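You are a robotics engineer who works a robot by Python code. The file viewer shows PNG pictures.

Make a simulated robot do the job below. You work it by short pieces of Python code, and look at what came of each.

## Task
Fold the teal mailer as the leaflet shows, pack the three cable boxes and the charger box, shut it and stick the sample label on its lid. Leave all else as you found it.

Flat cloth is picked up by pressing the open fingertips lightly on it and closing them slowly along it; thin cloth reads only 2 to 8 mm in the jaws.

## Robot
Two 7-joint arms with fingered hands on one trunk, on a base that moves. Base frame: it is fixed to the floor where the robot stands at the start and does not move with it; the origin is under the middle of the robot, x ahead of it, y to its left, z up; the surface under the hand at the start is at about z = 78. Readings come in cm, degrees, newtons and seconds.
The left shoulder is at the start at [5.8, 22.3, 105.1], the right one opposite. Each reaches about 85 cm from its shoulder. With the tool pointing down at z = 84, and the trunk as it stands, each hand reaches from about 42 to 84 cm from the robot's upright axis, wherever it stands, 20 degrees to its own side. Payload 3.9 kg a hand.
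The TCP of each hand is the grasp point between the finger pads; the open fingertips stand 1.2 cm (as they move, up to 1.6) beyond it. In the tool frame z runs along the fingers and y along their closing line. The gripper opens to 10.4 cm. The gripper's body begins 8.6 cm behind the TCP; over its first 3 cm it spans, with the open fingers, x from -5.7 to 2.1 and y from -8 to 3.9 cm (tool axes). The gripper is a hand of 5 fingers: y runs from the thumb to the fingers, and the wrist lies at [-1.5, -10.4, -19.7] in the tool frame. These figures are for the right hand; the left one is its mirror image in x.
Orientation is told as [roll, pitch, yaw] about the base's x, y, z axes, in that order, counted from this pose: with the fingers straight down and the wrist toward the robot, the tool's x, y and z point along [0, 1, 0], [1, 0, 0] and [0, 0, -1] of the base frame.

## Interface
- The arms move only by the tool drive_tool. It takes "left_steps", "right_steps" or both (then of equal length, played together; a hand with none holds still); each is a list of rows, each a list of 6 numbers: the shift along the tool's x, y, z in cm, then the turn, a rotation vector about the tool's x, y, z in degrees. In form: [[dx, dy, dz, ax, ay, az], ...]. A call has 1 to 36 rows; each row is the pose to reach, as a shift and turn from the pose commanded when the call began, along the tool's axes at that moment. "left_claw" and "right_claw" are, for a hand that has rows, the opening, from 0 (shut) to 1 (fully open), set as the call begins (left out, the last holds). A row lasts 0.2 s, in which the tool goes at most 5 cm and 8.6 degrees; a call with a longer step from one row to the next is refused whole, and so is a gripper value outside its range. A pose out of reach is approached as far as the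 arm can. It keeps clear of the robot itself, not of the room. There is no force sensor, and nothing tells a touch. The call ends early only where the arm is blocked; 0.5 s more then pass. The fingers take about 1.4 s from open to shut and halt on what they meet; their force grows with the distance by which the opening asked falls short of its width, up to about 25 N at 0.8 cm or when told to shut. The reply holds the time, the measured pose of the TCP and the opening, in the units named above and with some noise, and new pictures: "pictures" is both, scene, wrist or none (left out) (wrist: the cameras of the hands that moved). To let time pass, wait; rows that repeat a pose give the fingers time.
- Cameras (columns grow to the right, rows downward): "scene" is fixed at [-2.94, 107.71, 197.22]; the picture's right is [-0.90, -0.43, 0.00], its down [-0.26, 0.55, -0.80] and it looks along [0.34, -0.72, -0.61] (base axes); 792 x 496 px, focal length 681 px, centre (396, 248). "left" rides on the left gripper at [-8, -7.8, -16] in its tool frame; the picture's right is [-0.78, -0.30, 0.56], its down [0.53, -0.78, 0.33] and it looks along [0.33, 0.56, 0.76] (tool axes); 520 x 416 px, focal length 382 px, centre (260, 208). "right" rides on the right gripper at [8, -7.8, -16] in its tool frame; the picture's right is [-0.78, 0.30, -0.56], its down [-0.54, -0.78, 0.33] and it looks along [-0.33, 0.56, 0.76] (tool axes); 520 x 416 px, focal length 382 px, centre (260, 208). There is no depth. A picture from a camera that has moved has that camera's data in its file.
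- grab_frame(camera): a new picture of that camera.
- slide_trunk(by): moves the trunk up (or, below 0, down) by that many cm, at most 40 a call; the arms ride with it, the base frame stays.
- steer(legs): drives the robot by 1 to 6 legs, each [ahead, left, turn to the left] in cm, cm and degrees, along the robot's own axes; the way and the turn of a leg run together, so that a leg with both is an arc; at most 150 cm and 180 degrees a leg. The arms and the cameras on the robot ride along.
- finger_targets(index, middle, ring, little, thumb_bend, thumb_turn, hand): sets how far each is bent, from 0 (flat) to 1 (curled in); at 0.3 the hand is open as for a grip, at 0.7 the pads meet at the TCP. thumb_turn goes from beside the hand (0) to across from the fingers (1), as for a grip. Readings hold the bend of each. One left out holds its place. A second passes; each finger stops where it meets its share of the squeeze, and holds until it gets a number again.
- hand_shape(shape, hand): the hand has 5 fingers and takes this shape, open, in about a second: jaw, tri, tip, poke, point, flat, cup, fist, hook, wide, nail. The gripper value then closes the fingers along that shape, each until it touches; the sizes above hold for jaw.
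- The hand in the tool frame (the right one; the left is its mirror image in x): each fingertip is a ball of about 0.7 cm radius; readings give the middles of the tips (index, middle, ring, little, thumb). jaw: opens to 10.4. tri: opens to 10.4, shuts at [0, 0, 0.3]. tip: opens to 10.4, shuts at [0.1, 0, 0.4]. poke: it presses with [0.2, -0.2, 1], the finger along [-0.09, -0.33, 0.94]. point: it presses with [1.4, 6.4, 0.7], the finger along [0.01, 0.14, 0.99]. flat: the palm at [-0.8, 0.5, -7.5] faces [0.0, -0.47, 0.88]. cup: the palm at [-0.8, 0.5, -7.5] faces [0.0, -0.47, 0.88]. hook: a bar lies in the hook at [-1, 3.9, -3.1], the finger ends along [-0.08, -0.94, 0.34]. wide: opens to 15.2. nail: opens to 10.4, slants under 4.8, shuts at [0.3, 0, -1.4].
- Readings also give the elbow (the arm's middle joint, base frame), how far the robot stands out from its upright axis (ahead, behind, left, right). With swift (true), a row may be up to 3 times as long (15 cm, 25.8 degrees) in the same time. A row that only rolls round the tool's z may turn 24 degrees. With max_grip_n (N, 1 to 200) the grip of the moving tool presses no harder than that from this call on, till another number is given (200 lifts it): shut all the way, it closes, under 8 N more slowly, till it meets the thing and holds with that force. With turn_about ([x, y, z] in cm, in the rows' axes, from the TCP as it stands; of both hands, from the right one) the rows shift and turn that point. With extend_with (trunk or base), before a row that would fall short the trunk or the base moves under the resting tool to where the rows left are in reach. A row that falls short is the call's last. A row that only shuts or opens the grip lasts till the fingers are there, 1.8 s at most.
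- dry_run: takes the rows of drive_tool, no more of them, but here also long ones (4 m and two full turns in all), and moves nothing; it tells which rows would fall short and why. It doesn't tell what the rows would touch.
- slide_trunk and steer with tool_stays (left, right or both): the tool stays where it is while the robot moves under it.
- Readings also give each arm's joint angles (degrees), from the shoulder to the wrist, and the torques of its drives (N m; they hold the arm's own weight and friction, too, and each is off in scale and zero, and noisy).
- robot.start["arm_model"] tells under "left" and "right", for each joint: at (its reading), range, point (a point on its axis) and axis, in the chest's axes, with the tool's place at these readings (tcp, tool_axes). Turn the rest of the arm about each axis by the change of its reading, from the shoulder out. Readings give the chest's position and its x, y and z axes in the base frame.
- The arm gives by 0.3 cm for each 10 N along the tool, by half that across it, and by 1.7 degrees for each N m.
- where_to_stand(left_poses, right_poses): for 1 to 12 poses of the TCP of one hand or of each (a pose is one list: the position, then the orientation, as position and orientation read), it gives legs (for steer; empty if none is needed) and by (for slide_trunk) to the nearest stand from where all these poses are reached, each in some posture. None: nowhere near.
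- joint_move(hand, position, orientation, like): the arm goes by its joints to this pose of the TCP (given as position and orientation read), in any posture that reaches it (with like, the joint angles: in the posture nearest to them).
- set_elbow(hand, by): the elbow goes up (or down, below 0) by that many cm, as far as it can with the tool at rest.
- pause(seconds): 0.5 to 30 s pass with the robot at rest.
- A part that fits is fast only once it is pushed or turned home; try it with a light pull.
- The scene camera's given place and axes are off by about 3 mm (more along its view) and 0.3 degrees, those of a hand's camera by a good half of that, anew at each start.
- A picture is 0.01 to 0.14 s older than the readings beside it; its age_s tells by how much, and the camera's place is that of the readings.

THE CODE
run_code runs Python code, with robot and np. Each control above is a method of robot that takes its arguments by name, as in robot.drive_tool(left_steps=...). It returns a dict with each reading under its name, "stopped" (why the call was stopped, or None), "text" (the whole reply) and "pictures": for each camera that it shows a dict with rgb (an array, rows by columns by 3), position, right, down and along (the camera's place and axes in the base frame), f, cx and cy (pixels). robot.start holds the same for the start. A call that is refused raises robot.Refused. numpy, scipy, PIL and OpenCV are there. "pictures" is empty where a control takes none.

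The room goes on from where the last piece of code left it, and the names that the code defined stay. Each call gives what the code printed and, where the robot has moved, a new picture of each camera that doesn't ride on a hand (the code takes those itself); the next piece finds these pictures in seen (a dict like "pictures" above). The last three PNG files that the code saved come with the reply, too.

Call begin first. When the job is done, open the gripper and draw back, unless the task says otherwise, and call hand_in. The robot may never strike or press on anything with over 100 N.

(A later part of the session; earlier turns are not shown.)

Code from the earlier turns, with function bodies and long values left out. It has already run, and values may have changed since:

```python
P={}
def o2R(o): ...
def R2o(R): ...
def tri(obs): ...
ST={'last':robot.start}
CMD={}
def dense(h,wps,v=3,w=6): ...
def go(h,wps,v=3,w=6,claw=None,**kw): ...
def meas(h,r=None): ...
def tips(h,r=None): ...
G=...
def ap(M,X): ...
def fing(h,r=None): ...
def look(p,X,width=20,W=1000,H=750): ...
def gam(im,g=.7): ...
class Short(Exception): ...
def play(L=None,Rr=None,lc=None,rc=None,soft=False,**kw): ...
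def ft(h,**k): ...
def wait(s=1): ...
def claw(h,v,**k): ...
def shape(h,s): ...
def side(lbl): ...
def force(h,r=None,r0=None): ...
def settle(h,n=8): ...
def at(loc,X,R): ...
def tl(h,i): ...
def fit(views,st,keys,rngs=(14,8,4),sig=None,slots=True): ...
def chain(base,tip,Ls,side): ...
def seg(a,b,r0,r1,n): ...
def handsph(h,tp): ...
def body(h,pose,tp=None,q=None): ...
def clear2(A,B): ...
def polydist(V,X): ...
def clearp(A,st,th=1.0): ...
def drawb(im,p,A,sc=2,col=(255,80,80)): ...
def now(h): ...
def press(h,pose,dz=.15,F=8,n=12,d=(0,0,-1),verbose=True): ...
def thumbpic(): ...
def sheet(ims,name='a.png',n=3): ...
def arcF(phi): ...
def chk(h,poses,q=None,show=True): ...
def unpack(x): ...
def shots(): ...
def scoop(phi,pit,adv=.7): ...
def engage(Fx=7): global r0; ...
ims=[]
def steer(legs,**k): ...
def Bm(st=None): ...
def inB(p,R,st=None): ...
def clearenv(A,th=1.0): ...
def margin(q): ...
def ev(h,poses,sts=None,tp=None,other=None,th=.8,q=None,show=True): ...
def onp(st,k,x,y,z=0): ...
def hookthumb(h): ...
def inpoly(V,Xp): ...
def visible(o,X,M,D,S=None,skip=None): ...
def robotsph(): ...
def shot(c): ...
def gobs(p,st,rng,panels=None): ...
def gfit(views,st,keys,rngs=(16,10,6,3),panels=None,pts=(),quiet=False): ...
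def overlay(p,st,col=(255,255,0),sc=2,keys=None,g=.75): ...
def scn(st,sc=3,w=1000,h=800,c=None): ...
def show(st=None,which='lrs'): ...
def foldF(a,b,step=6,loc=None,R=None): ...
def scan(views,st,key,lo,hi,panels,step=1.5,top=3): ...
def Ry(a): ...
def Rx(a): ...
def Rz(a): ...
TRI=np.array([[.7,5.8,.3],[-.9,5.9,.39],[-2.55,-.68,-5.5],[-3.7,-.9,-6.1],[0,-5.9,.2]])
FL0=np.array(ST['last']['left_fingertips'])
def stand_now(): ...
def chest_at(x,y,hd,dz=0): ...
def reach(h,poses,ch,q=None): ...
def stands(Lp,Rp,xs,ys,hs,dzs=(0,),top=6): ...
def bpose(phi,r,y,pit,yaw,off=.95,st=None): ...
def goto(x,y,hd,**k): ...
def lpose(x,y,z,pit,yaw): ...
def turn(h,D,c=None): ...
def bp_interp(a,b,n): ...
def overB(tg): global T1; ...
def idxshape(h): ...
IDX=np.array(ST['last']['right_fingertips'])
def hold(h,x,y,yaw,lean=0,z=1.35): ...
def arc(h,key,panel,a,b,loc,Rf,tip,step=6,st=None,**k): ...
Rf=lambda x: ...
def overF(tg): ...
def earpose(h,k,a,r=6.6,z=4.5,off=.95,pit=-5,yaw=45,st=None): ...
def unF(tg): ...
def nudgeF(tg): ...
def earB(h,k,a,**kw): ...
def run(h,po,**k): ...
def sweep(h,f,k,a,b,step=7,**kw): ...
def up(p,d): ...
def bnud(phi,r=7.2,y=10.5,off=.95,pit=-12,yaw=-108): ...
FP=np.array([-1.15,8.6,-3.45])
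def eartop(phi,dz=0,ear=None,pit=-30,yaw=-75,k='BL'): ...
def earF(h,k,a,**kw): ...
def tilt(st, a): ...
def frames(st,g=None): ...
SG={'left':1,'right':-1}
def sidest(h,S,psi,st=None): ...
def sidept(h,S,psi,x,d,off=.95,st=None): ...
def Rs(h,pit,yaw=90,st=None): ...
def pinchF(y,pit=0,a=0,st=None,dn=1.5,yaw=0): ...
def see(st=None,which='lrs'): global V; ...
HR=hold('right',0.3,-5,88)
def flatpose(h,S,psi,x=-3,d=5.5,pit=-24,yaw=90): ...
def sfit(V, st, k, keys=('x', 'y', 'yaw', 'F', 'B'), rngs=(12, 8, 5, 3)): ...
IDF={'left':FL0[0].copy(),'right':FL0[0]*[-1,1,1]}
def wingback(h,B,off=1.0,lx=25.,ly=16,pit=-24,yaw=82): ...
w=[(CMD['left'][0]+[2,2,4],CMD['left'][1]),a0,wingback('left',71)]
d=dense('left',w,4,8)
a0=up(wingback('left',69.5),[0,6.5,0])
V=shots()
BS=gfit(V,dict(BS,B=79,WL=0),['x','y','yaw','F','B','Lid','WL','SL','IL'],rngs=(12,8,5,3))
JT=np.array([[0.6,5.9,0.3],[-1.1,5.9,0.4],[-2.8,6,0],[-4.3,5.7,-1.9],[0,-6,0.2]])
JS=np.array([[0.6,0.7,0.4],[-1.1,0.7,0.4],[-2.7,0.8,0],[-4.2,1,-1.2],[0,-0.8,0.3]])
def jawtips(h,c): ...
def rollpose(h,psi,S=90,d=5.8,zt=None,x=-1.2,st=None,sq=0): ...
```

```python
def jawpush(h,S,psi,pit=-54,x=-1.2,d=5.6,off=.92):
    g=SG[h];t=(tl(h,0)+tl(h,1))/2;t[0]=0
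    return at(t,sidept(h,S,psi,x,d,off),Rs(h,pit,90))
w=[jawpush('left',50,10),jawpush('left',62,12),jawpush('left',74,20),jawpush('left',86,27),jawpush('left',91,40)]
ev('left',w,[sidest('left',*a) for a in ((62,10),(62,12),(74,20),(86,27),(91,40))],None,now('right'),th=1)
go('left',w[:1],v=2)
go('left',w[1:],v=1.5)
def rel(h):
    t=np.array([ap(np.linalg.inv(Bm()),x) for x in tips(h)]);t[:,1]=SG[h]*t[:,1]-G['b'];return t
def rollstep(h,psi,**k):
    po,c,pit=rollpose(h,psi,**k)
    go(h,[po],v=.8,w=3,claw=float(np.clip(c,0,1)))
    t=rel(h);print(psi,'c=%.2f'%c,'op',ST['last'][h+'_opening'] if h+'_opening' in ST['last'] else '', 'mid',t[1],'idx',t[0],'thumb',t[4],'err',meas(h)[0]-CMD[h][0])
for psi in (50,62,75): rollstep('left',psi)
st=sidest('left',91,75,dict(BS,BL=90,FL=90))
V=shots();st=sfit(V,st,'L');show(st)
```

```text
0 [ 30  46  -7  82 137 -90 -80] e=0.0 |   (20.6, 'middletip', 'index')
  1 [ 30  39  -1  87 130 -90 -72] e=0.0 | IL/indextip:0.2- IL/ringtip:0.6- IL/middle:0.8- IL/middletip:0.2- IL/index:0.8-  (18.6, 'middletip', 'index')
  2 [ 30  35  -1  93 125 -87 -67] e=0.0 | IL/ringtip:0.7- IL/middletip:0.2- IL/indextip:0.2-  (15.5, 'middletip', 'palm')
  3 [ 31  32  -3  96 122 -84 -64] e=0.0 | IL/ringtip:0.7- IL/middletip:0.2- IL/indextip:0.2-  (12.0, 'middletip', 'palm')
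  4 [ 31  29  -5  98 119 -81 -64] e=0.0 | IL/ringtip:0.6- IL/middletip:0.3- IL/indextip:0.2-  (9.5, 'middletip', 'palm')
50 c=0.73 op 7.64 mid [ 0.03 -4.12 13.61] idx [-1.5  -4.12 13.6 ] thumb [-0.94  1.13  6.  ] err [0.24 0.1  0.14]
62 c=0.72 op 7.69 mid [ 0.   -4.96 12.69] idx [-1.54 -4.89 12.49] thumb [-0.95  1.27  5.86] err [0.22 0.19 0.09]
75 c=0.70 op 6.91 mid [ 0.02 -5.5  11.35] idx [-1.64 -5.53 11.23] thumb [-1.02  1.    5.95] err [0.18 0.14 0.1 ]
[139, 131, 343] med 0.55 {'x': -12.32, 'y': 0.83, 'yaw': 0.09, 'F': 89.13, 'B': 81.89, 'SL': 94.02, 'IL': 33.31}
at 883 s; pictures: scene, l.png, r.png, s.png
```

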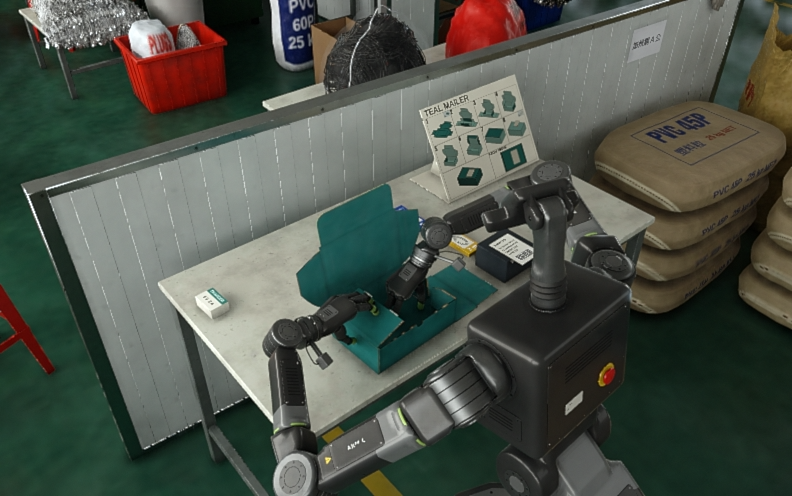

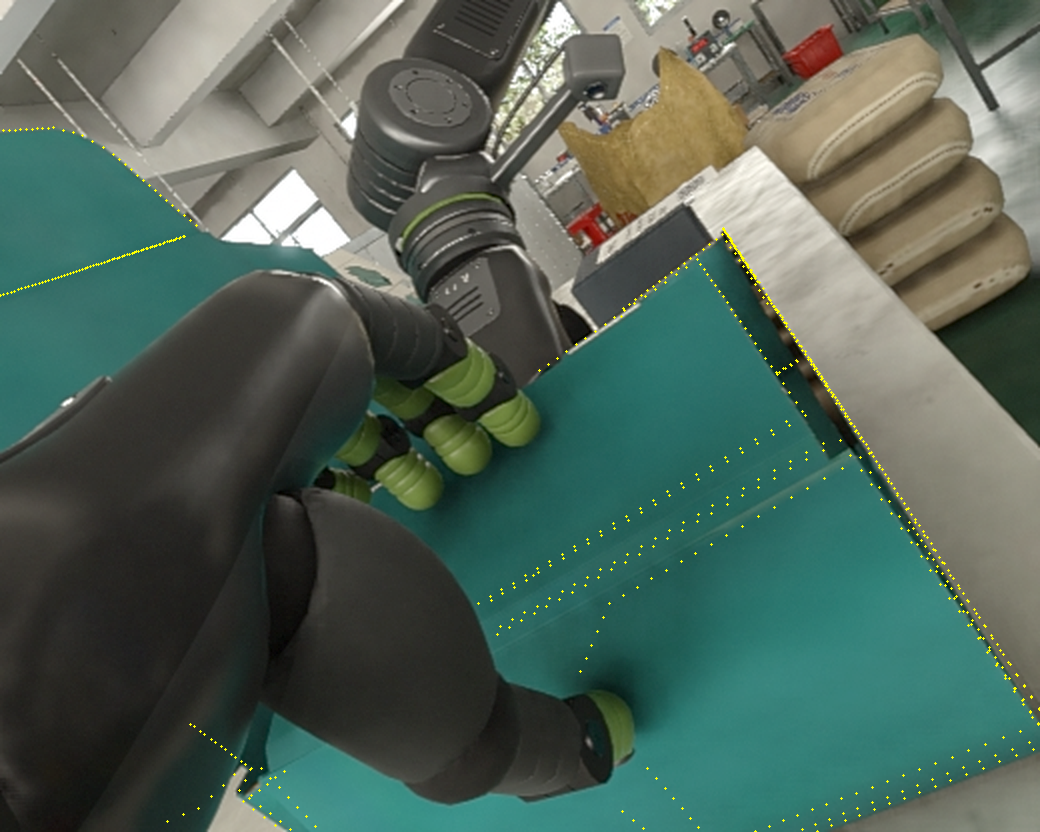

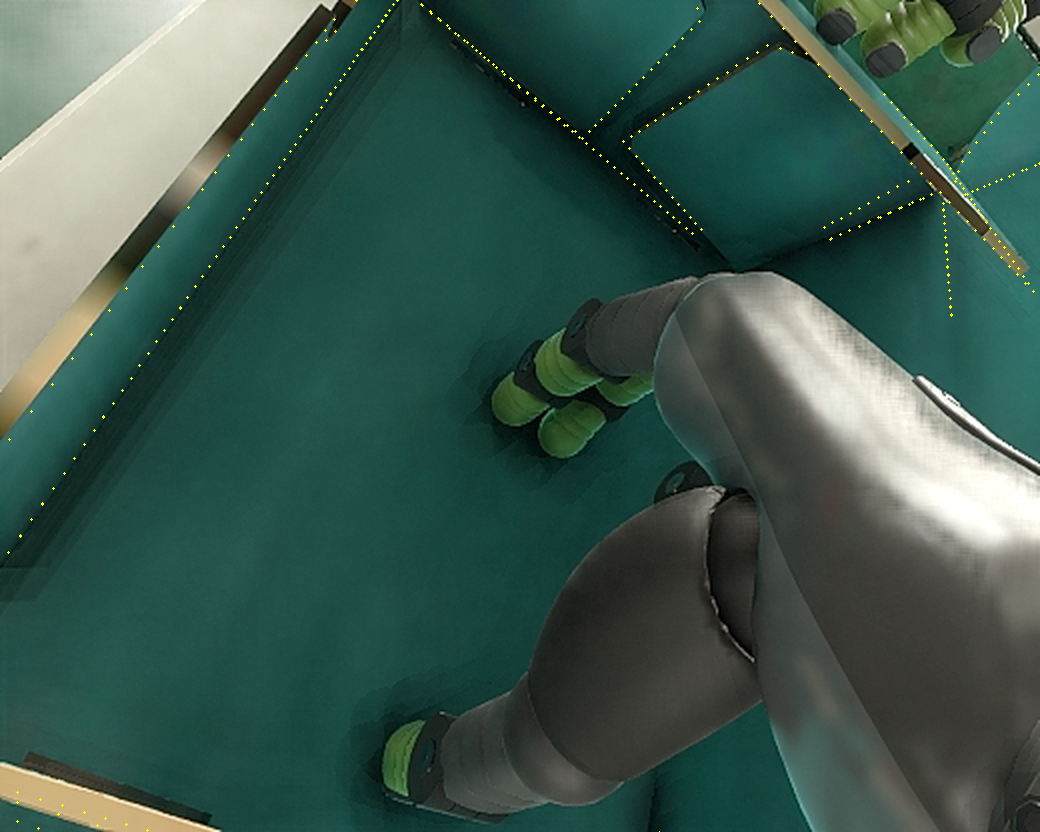

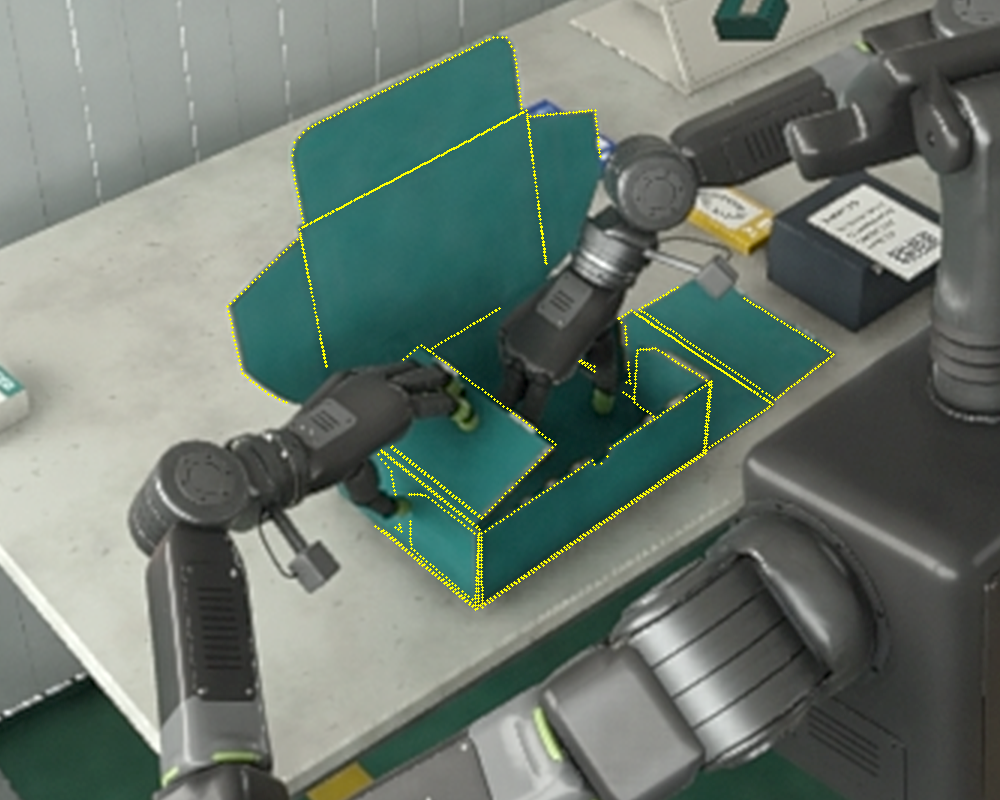

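```python
for psi in (88,100,112,124,136): rollstep('left',psi)
st=sidest('left',90,136,dict(BS,BL=90,FL=90))
V=shots();st=sfit(V,st,'L');show(st)
```

```text
88 c=0.68 op 7.07 mid [ 0.11 -6.08 10.16] idx [-1.68 -6.07 10.12] thumb [-1.12  1.1   5.66] err [0.13 0.14 0.2 ]
100 c=0.64 op 6.32 mid [-0.   -6.13  8.94] idx [-1.65 -6.03  8.9 ] thumb [-1.12  1.08  5.56] err [0.1  0.24 0.18]
112 c=0.59 op 5.86 mid [ 0.25 -6.18  7.65] idx [-1.48 -6.21  7.63] thumb [-0.96  0.83  5.38] err [0.28 0.03 0.24]
124 c=0.53 op 5.28 mid [ 0.21 -5.69  6.48] idx [-1.53 -5.69  6.5 ] thumb [-0.88  0.9   5.2 ] err [0.32 0.08 0.32]
136 c=0.47 op 4.93 mid [ 0.3  -5.2   5.73] idx [-1.47 -5.16  5.65] thumb [-0.83  0.99  4.98] err [0.35 0.1  0.54]
[129, 58, 324] med 0.63 {'x': -12.45, 'y': 0.96, 'yaw': 0.15, 'F': 89.73, 'B': 83.11, 'SL': 90.0, 'IL': 61.9}
at 888 s; pictures: scene, l.png, r.png, s.png
```

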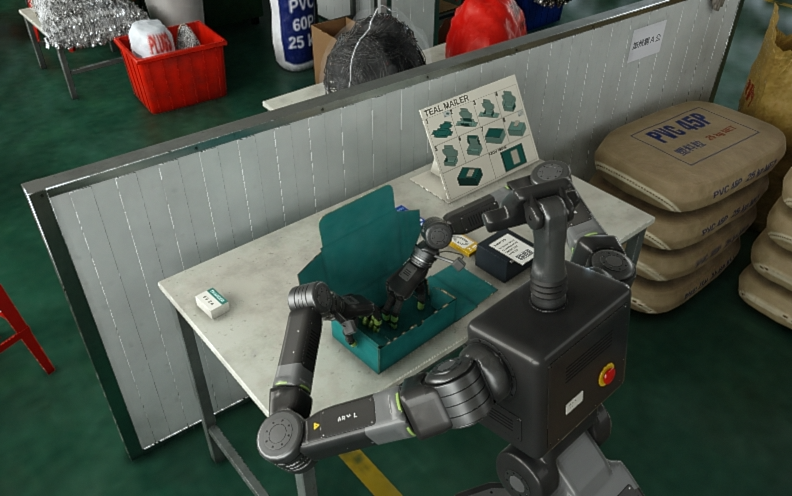

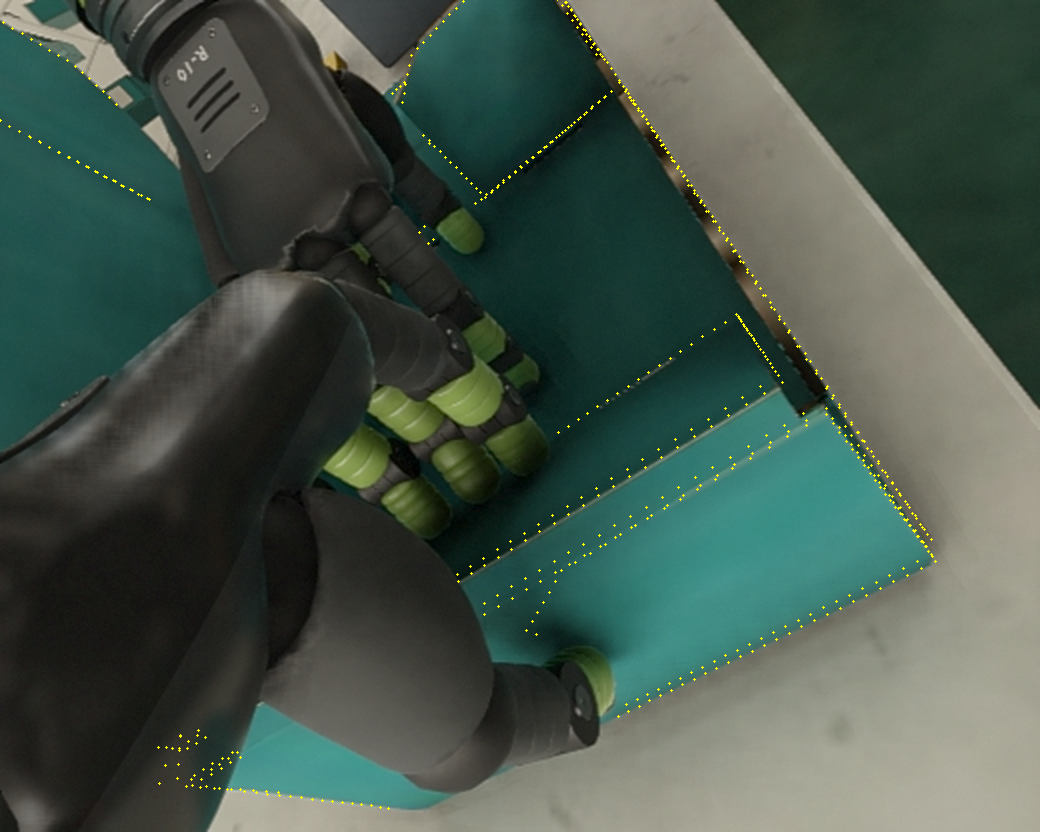

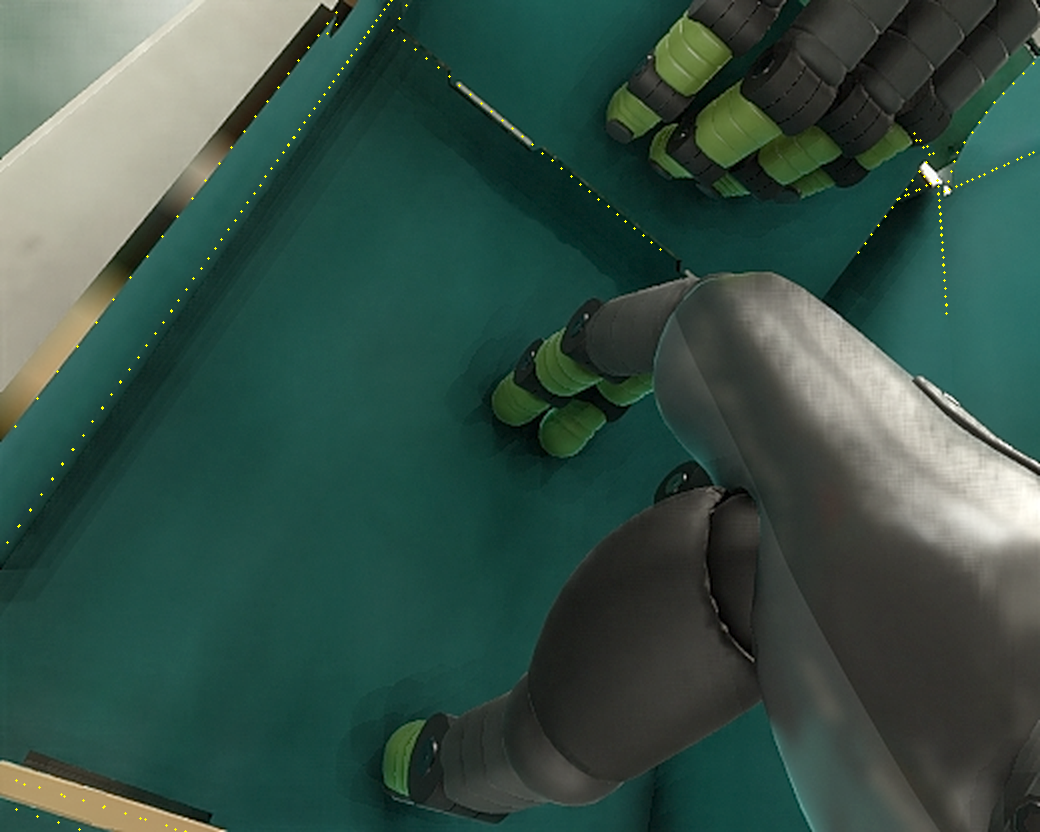

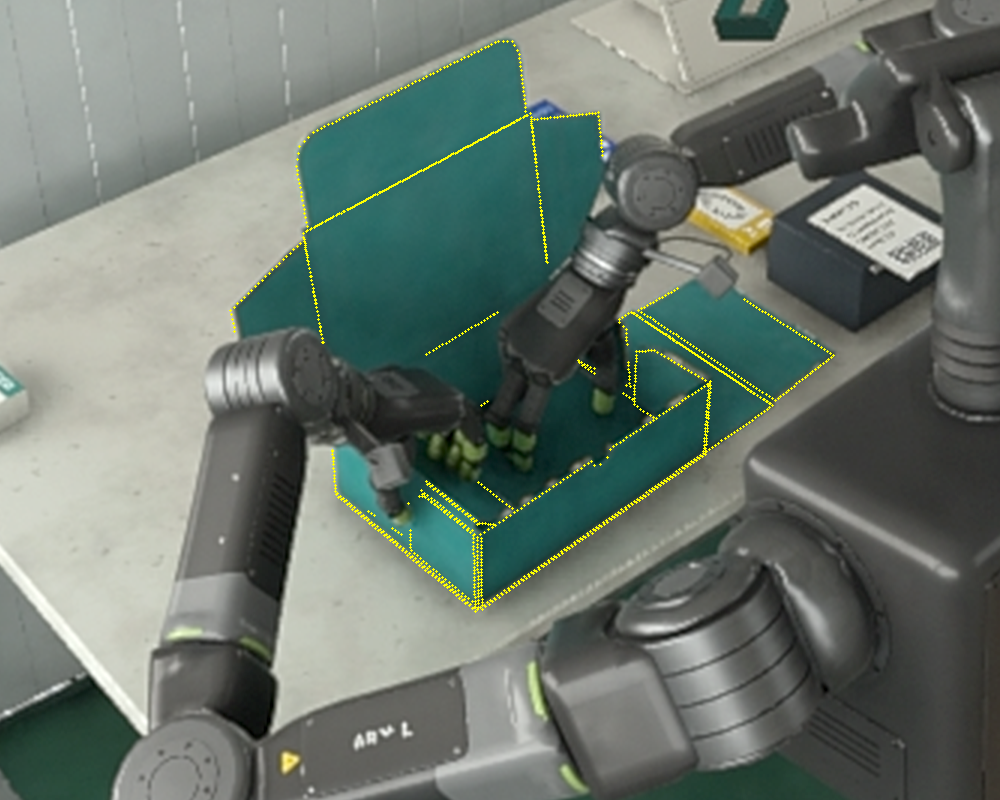

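```python
r1=ST['last']
for psi in (146,156,165):
    rollstep('left',psi);print('   F',force('left',None,r1),force('right',None,ST['r0right']))
st=sidest('left',90,162,dict(BS,BL=90,FL=90,B=84))
V=shots();st=sfit(V,st,'L');show(st)
```

```text
146 c=0.40 op 4.73 mid [ 0.26 -5.19  5.51] idx [-1.51 -5.15  5.42] thumb [-0.87  0.89  5.05] err [ 0.3  -0.21  1.07]
   F [ 0.78 -2.18  6.6 ] [-0.32  2.   13.79]
156 c=0.32 op 4.77 mid [ 0.14 -5.19  5.09] idx [-1.56 -5.13  4.96] thumb [-1.06  0.95  4.76] err [ 0.21 -0.5   1.25]
   F [ 0.62 -5.7  12.7 ] [ 0.04  2.57 13.4 ]
165 c=0.24 op 4.84 mid [ 0.2  -5.15  4.84] idx [-1.55 -4.89  4.68] thumb [-0.91  1.12  4.65] err [ 0.28 -0.62  1.49]
   F [ 0.57 -9.89 17.05] [ 0.41  2.85 12.95]
[130, 74, 317] med 0.64 {'x': -12.33, 'y': 1.02, 'yaw': 0.11, 'F': 88.75, 'B': 83.59, 'SL': 91.34, 'IL': 81.67}
at 890 s; pictures: scene, l.png, r.png, s.png
```

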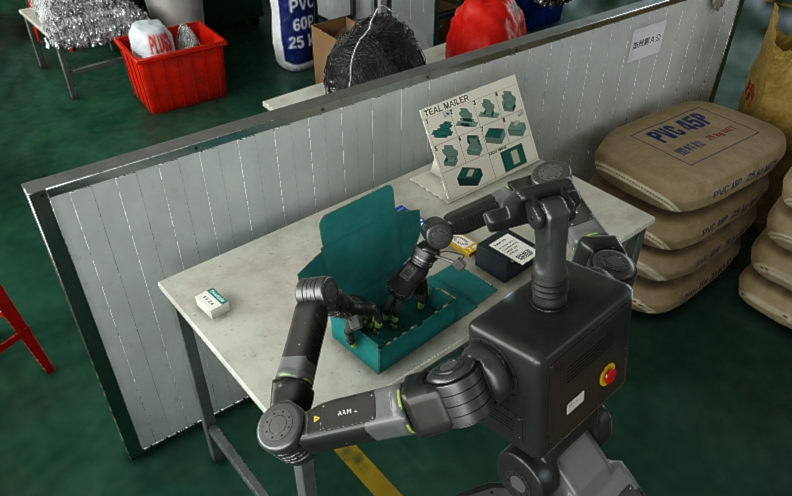

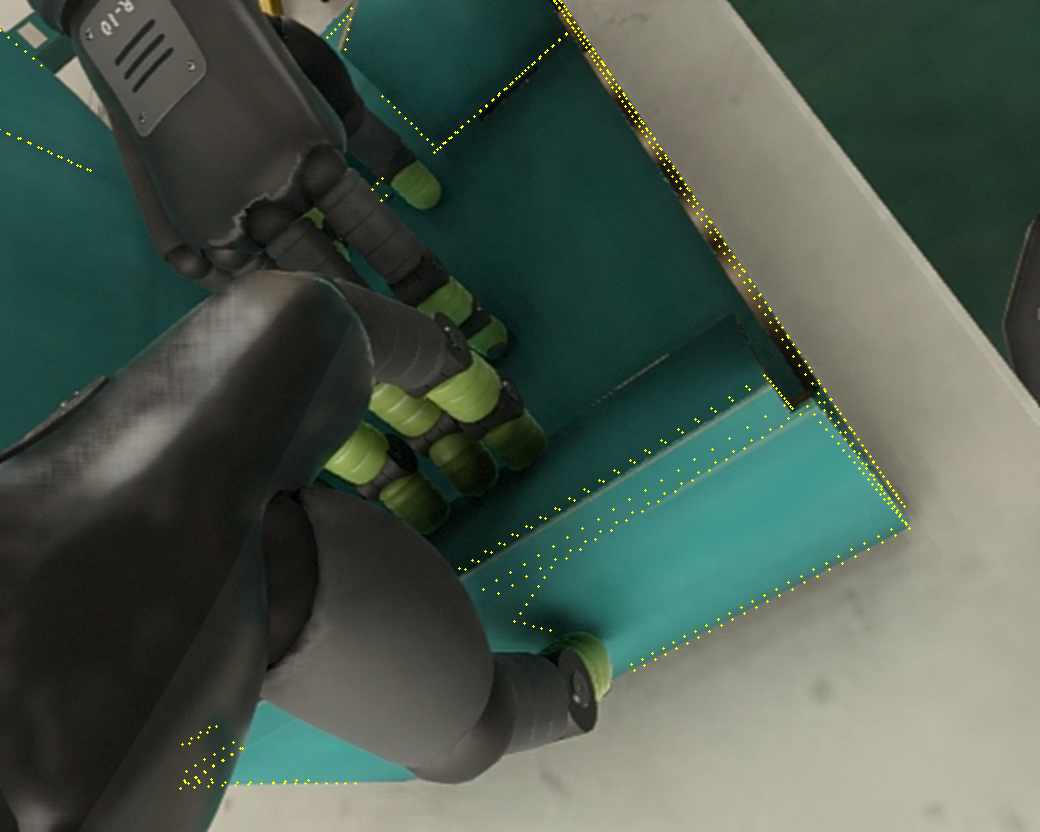

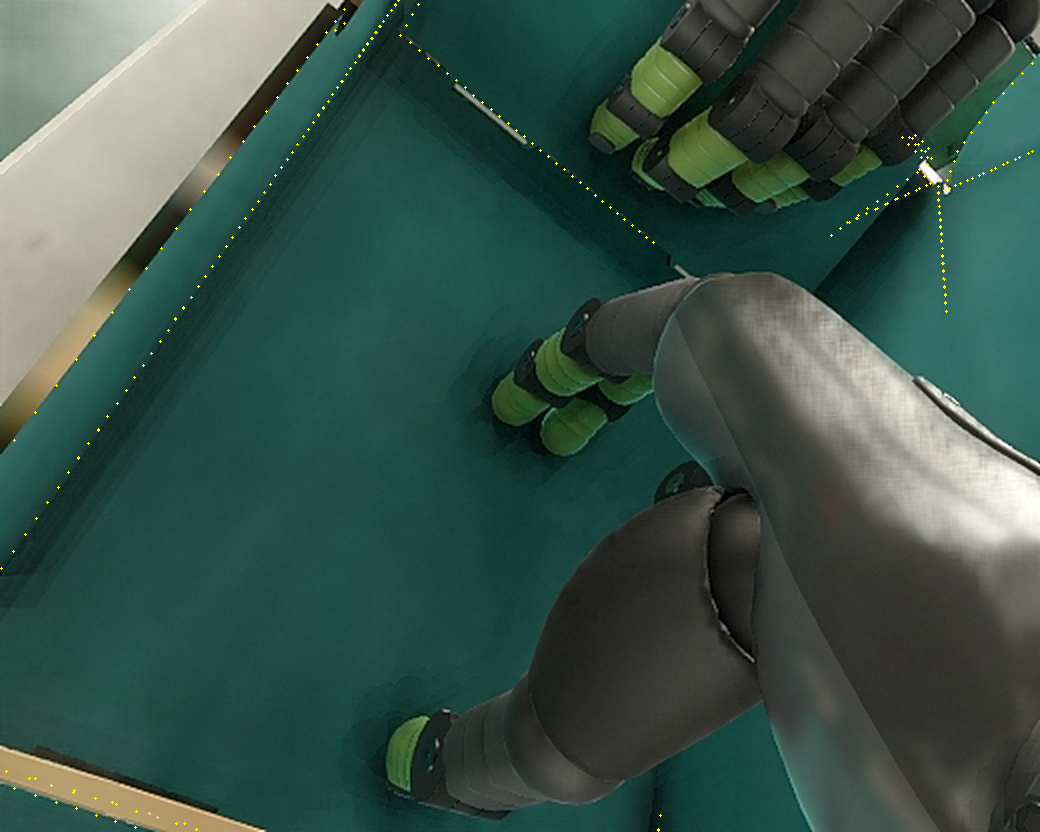

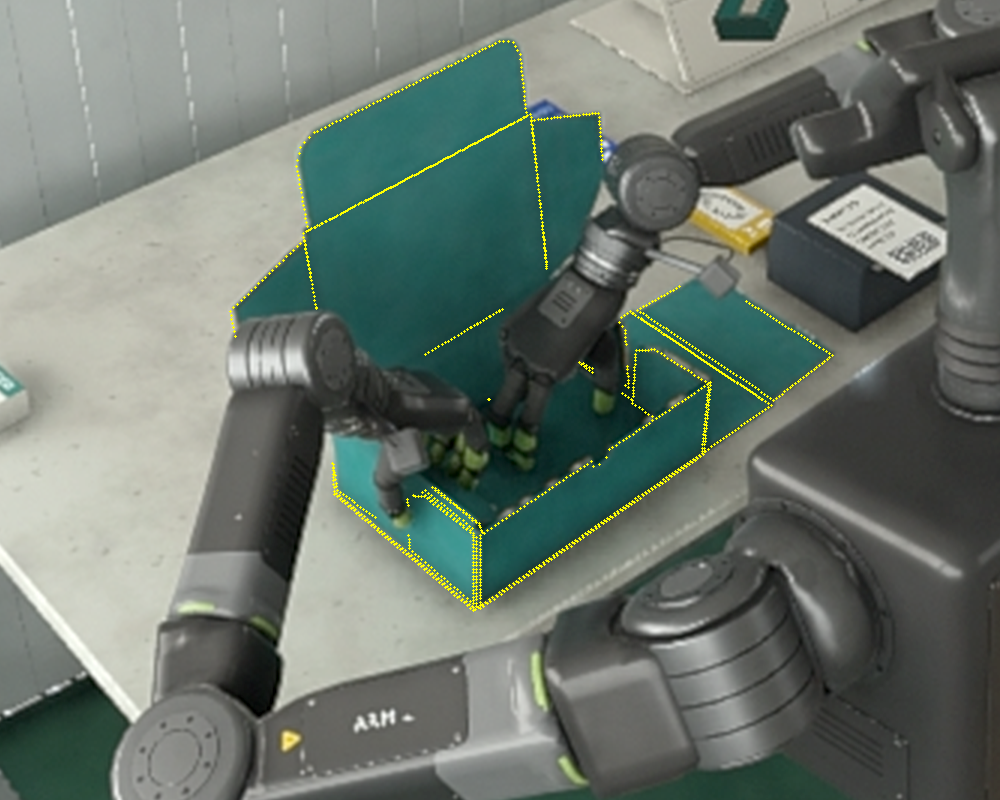

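```python
pl,pr,psn=P['left'],P['right'],P['scene']
Xf=ap(Bm(),[-8,12.3,8]);Xb=ap(Bm(),[8,12.3,8])
ims=[gam(look(pl,Xf,6,700,600),.6),gam(look(pr,Xb+[0,-2,-2],12,700,600),.5),gam(look(pr,ap(Bm(),[-7,8,3]),12,700,600),.5),gam(look(psn,ap(Bm(),[0,12,6]),30,700,600),.6)]
sheet(ims,'a.png',2)
fing('left')
```

```text
Traceback (most recent call last):
  File "code119", line 3, in <module>
    ims=[gam(look(pl,Xf,6,700,600),.6),gam(look(pr,Xb+[0,-2,-2],12,700,600),.5),gam(look(pr,ap(Bm(),[-7,8,3]),12,700,600),.5),gam(look(psn,ap(Bm(),[0,12,6]),30,700,600),.6)]
         ~~~^^^^^^^^^^^^^^^^^^^^^^^^^^
  File "code15", line 10, in gam
    def gam(im,g=.7): return (255*(np.asarray(im)/255.)**g).astype(np.uint8)
                                   ~~~~~~~~~~~~~~^~~~~
TypeError: unsupported operand type(s) for /: 'dict' and 'float'
at 890 s; pictures: none, as the robot has not moved
```

```python
def zoom(p,X,w,g=.6,W=700,H=600): return gam(look(p,X,w,W,H)['rgb'],g)
ims=[zoom(pl,Xf,6),zoom(pr,Xb+[0,-2,-2],12,.5),zoom(pr,ap(Bm(),[-7,8,3]),12,.5),zoom(psn,ap(Bm(),[0,12,6]),30)]
sheet(ims,'a.png',2)
fing('left')
```

```text
left jaw op 4.84 bend [0.5, 0.49, 0.53, 0.54, 0.54, 1.0] tips [[-0.63, 3.23, 0.42], [1.13, 3.49, 0.29], [2.84, 2.95, 0.0], [4.32, 3.04, -1.21], [0.0, -2.78, 0.35]]
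at 890 s; pictures: a.png
```

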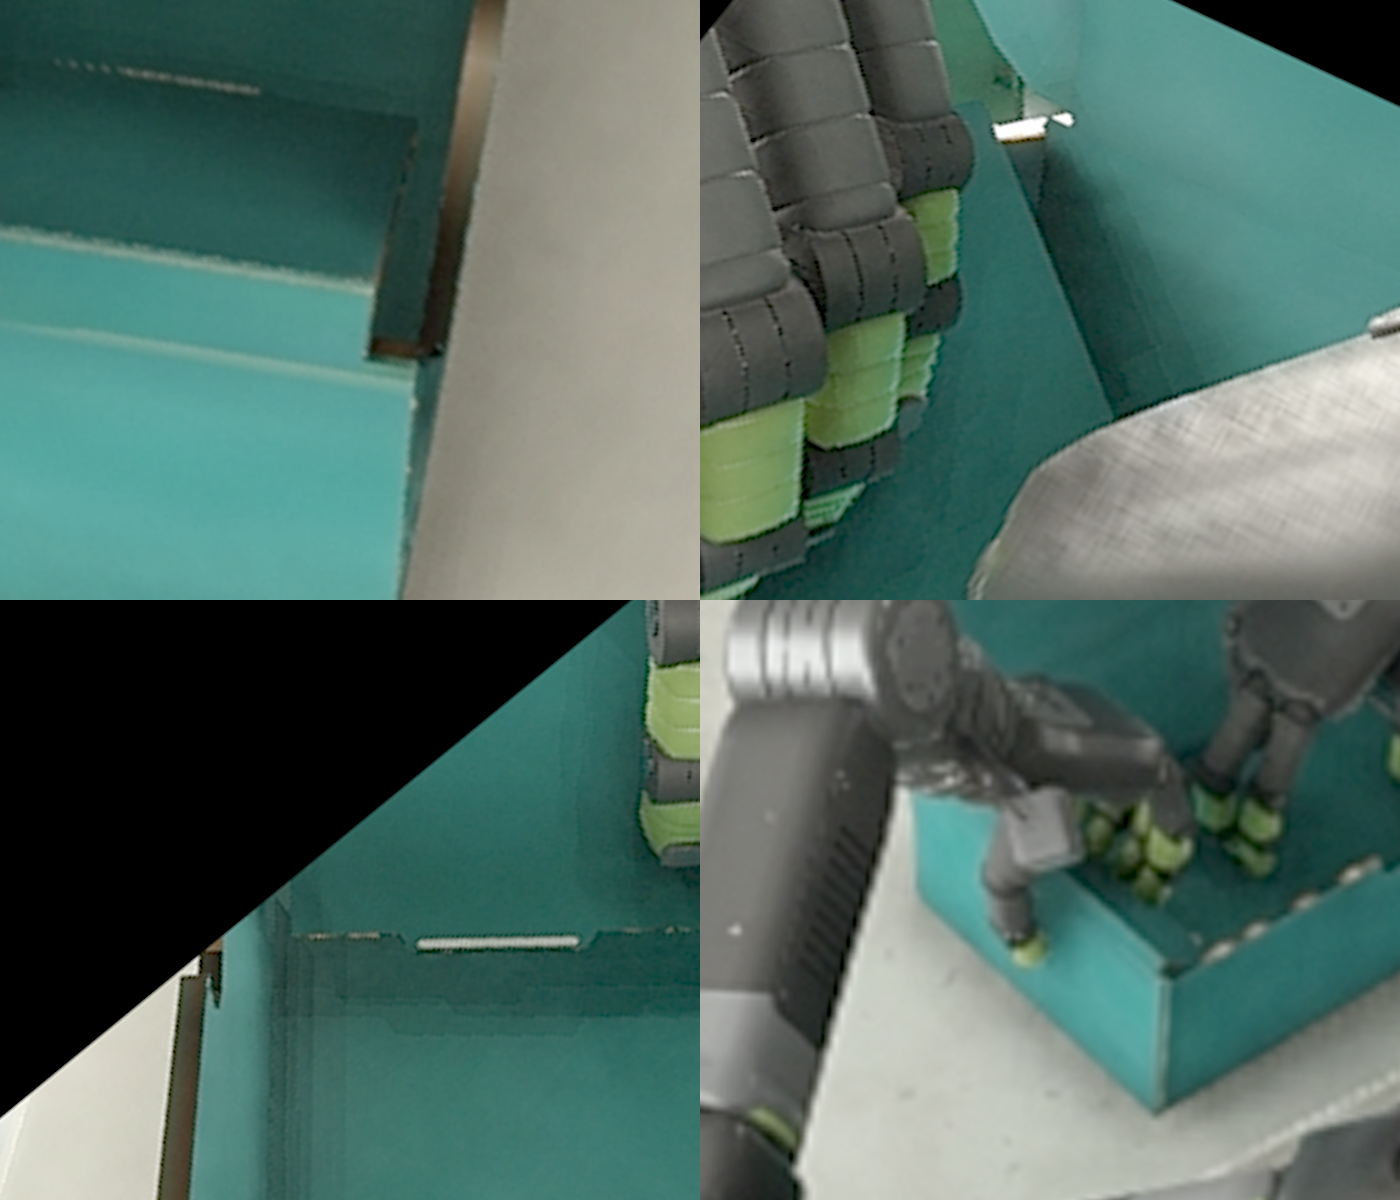

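```python
za=look(pl,Xf,6,700,600);zc_=look(pr,ap(Bm(),[-7,8,3]),12,700,600)
Bi=np.linalg.inv(Bm(dict(BS,x=-12.35,y=.95,yaw=.12)))
def onplane(p,uv,n,c,Bi):
    o=ap(Bi,np.array(p['position']));d=Bi[:3,:3]@(np.array(p['along'])+(uv[0]-p['cx'])/p['f']*np.array(p['right'])+(uv[1]-p['cy'])/p['f']*np.array(p['down']))
    n=np.array(n,float);return o+d*(c-o@n)/(d@n)
try:
    t=tri([(za,416,118),(zc_,292,337)]);print(t, ap(Bi,t[0] if isinstance(t,tuple) else t))
except Exception as e: print(e)
for nm,uv,x in (('tip corner',(416,118),-7.87),('I crease end',(374,288),-8.25),('P notch',(367,357),-8.25),('P outer edge',(365,375),-8.25),('S corner',(413,385),-8.55)):
    print(nm,onplane(za,uv,[1,0,0],x,Bi))
print(onplane(zc_,(292,337),[1,0,0],-7.87,Bi))
```

```text
(array([-20.29,   7.62,   3.05]), [0.033284542328376424, 0.03328454232837851]) [-7.93  6.68  3.05]
tip corner [-7.87  6.43  2.68]
I crease end [-8.25 12.52  9.09]
P notch [-8.25 12.82  8.48]
P outer edge [-8.25 12.91  8.33]
S corner [-8.55 11.79  5.96]
[-7.87  1.16  7.14]
at 890 s; pictures: none, as the robot has not moved
```

```python
for psi in (150,140,133):
    rollstep('left',psi);print('   F',force('left',None,r1))
print(FP)
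go('right',[up(HR,.5)],v=.5)
go('right',[up(HR,[-1,0,12])],v=2.5)
FPH={'left':np.array(FP),'right':np.array(FP)*[-1,1,1]}
def eartop2(h,phi,r=5.2,dz=0,pit=-31,yaw=75,st=None):
    k='BL' if h=='left' else 'BR';st=dict(st or BS,B=phi)
    return at(FPH[h],onp(st,k,G['a']+7.7,SG[h]*(G['wb']+r),-.1)+[0,0,.85+dz],Rz(st['yaw'])@o2R([0,pit,-SG[h]*yaw]))
st=dict(BS,BL=90,FL=90,B=83.5,SL=90,PL=50,IL=82)
V=shots();st=gfit(V,st,['x','y','yaw','F','B','IL','BR','FR'],rngs=(12,8,5,3));show(st,'lr')
BS=st
ev('right',[eartop2('right',84,dz=6),eartop2('right',84,dz=1),eartop2('right',90)],[BS,BS,dict(BS,B=90)],IDX,now('left'),th=2.5)
```

```text
150 c=0.37 op 4.83 mid [ 0.13 -5.21  4.95] idx [-1.69 -5.02  4.86] thumb [-0.99  1.14  4.67] err [ 0.18 -0.15  0.76]
   F [-0.29 -2.84  5.59]
140 c=0.44 op 4.81 mid [ 0.1  -5.32  4.86] idx [-1.68 -5.22  4.9 ] thumb [-1.01  0.91  4.52] err [ 0.19 -0.    0.09]
   F [-0.87  1.22 -4.08]
133 c=0.48 op 5.12 mid [ 0.02 -5.6   5.37] idx [-1.68 -5.47  5.34] thumb [-0.9   1.02  4.57] err [ 0.15 -0.02 -0.03]
   F [ 0.06  2.86 -7.69]
[-1.15  8.6  -3.45]
[156, 141, 380] med 0.62 {'x': -12.4, 'y': 0.55, 'yaw': 0.57, 'F': 88.55, 'B': 83.38, 'IL': 83.2, 'BR': 85.09, 'FR': 90.74}
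  0 [ 67  65 -64  98 138 -49 -71] e=0.0 |   (17.9, 'indextip', 'ring')
  1 [ 49  58 -46  95 128 -53 -71] e=0.0 | BR/index:2.1+ BR/indextip:1.2+ printer/cam:1.7 printer/forearm:1.3 printer/wrist:0.3 (17.3, 'indextip', 'ring')
  2 [ 39  54 -33  96 119 -58 -68] e=0.0 | BR/index:1.1- BR/indextip:0.6+ SR/thumb:2.2+ SR/thumbtip:2.3+ PR/thumb:2.0+ PR/thumbtip:2.0+ IR/thumb:1.8+ IR/thumbtip:1.9+ table/thumb:2.0 table/thumbtip:2.1 printer/cam:0.2 printer/forearm:-0.9 printer/wrist:-1.2 (17.2, 'indextip', 'middle')
at 897 s; pictures: scene, l.png, r.png
```

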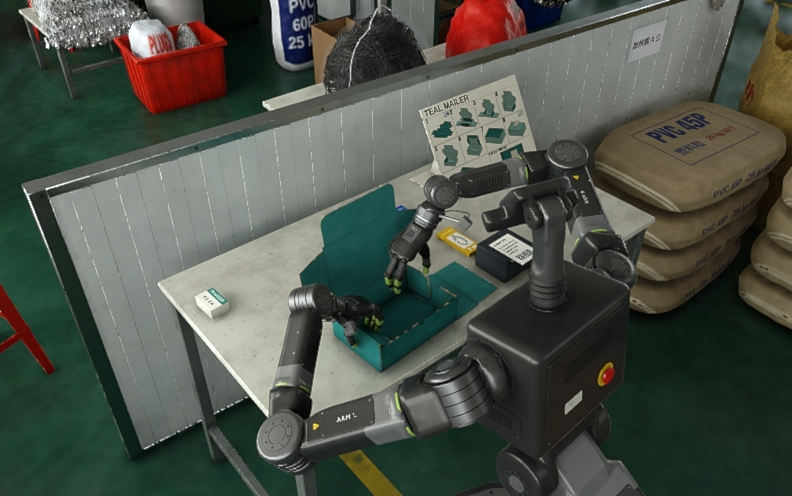

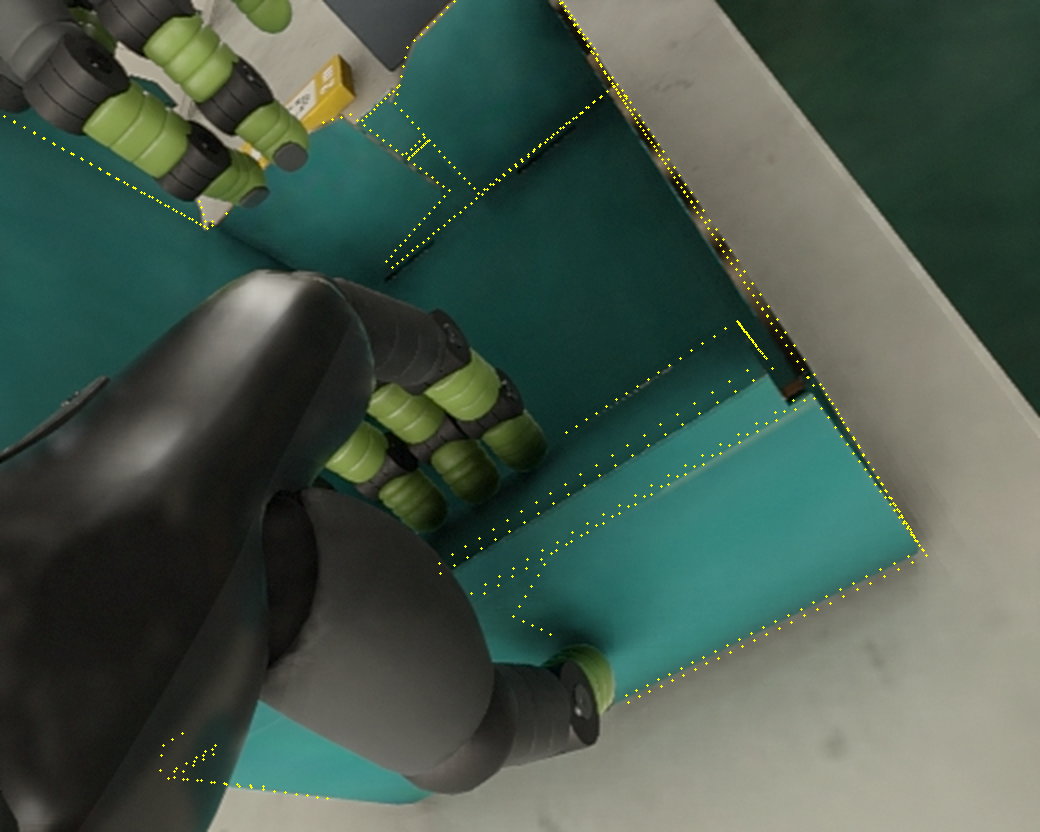

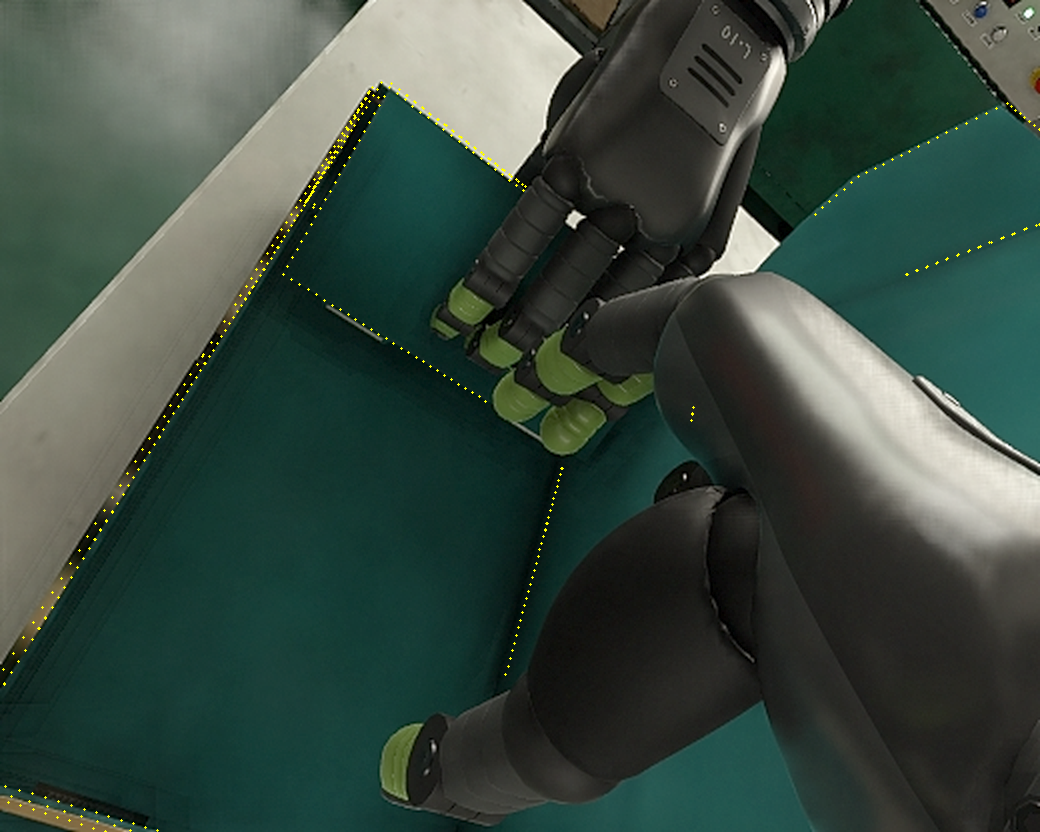

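```python
def earpinch(h,phi,r=6.0,hz=5.7,lean=20,st=None):
    k='BL' if h=='left' else 'BR';st=dict(st or BS,B=phi)
    X=onp(st,k,G['a']+hz,SG[h]*(G['wb']+r),-.1)
    return at([0,0,.3],X,Rz(st['yaw'])@Ry(-lean-(phi-84))@o2R([0,0,-SG[h]*(180-st[k])]))
T3=TRI.copy();T3[:2,1]=2.3;T3[4,1]=-2.3
e0=earpinch('right',83.5)
w=[up(e0,[-2,0,7]),up(e0,[-1,0,3]),e0]
print(R2o(e0[1]),e0[0])
ev('right',w+[earpinch('right',90)],[BS]*3+[dict(BS,B=90)],T3,now('left'),th=2)
```

```text
[-19.43   1.64  95.2 ] [ -9.11 -12.53   6.81]
  0 [103  56 -85 115 104 -58 -45] e=0.0 |   (15.2, 'index', 'palm')
  1 [ 89  54 -76 113  97 -59 -46] e=0.0 | BR/middletip:1.9+  (14.1, 'index', 'index')
  2 [ 81  52 -70 111  92 -60 -48] e=0.0 | BR/middletip:1.5+ BR/thumbtip:1.6- BR/indextip:1.5+  (13.9, 'index', 'middle')
  3 [ 75  55 -67 117  84 -57 -46] e=0.0 | BR/middletip:1.5+ BR/thumbtip:1.6- BR/indextip:1.5+  (13.8, 'index', 'index')
at 897 s; pictures: none, as the robot has not moved
```

```python
BS['BR']=87
e0=earpinch('right',83.5)
go('right',[up(e0,[-2,0,7])],claw=.3);settle('right')
go('right',[up(e0,[-1,0,3]),e0],v=1.5)
claw('right',0,max_grip_n=22);wait(.5);fing('right')
rr=ST['last']
for b in (85.5,87.5,89.5):
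    go('right',[earpinch('right',b)],v=.3,w=1);print(b,force('right',None,rr),meas('right')[0]-CMD['right'][0],force('left',None,rr))
V=shots();st=gfit(V,dict(BS,B=88),['x','y','yaw','F','B','IL','BR'],rngs=(12,8,5,3));show(st,'ls')
```

```text
right tri op 0.0 bend [0.71, 0.7, 0.99, 1.0, 0.7, 1.0] tips [[0.82, 0.59, 0.38], [-0.6, 0.54, 0.4], [-2.56, -0.75, -6.17], [-3.62, -0.67, -6.75], [0.05, -0.61, 0.33]]
85.5 [-1.42 -1.1   3.69] [ 0.01  0.02 -0.06] [-0.28 -0.36  0.05]
87.5 [-0.36  0.05  1.2 ] [0.02 0.05 0.06] [ 0.19 -0.39 -0.34]
89.5 [-1.33 -0.6   2.31] [-0.01 -0.05 -0.01] [ 0.36 -0.16 -0.42]
[135, 114, 370] med 0.62 {'x': -12.4, 'y': 0.47, 'yaw': 0.2, 'F': 89.77, 'B': 88.2, 'IL': 83.5, 'BR': 89.17}
at 907 s; pictures: scene, l.png, s.png
```

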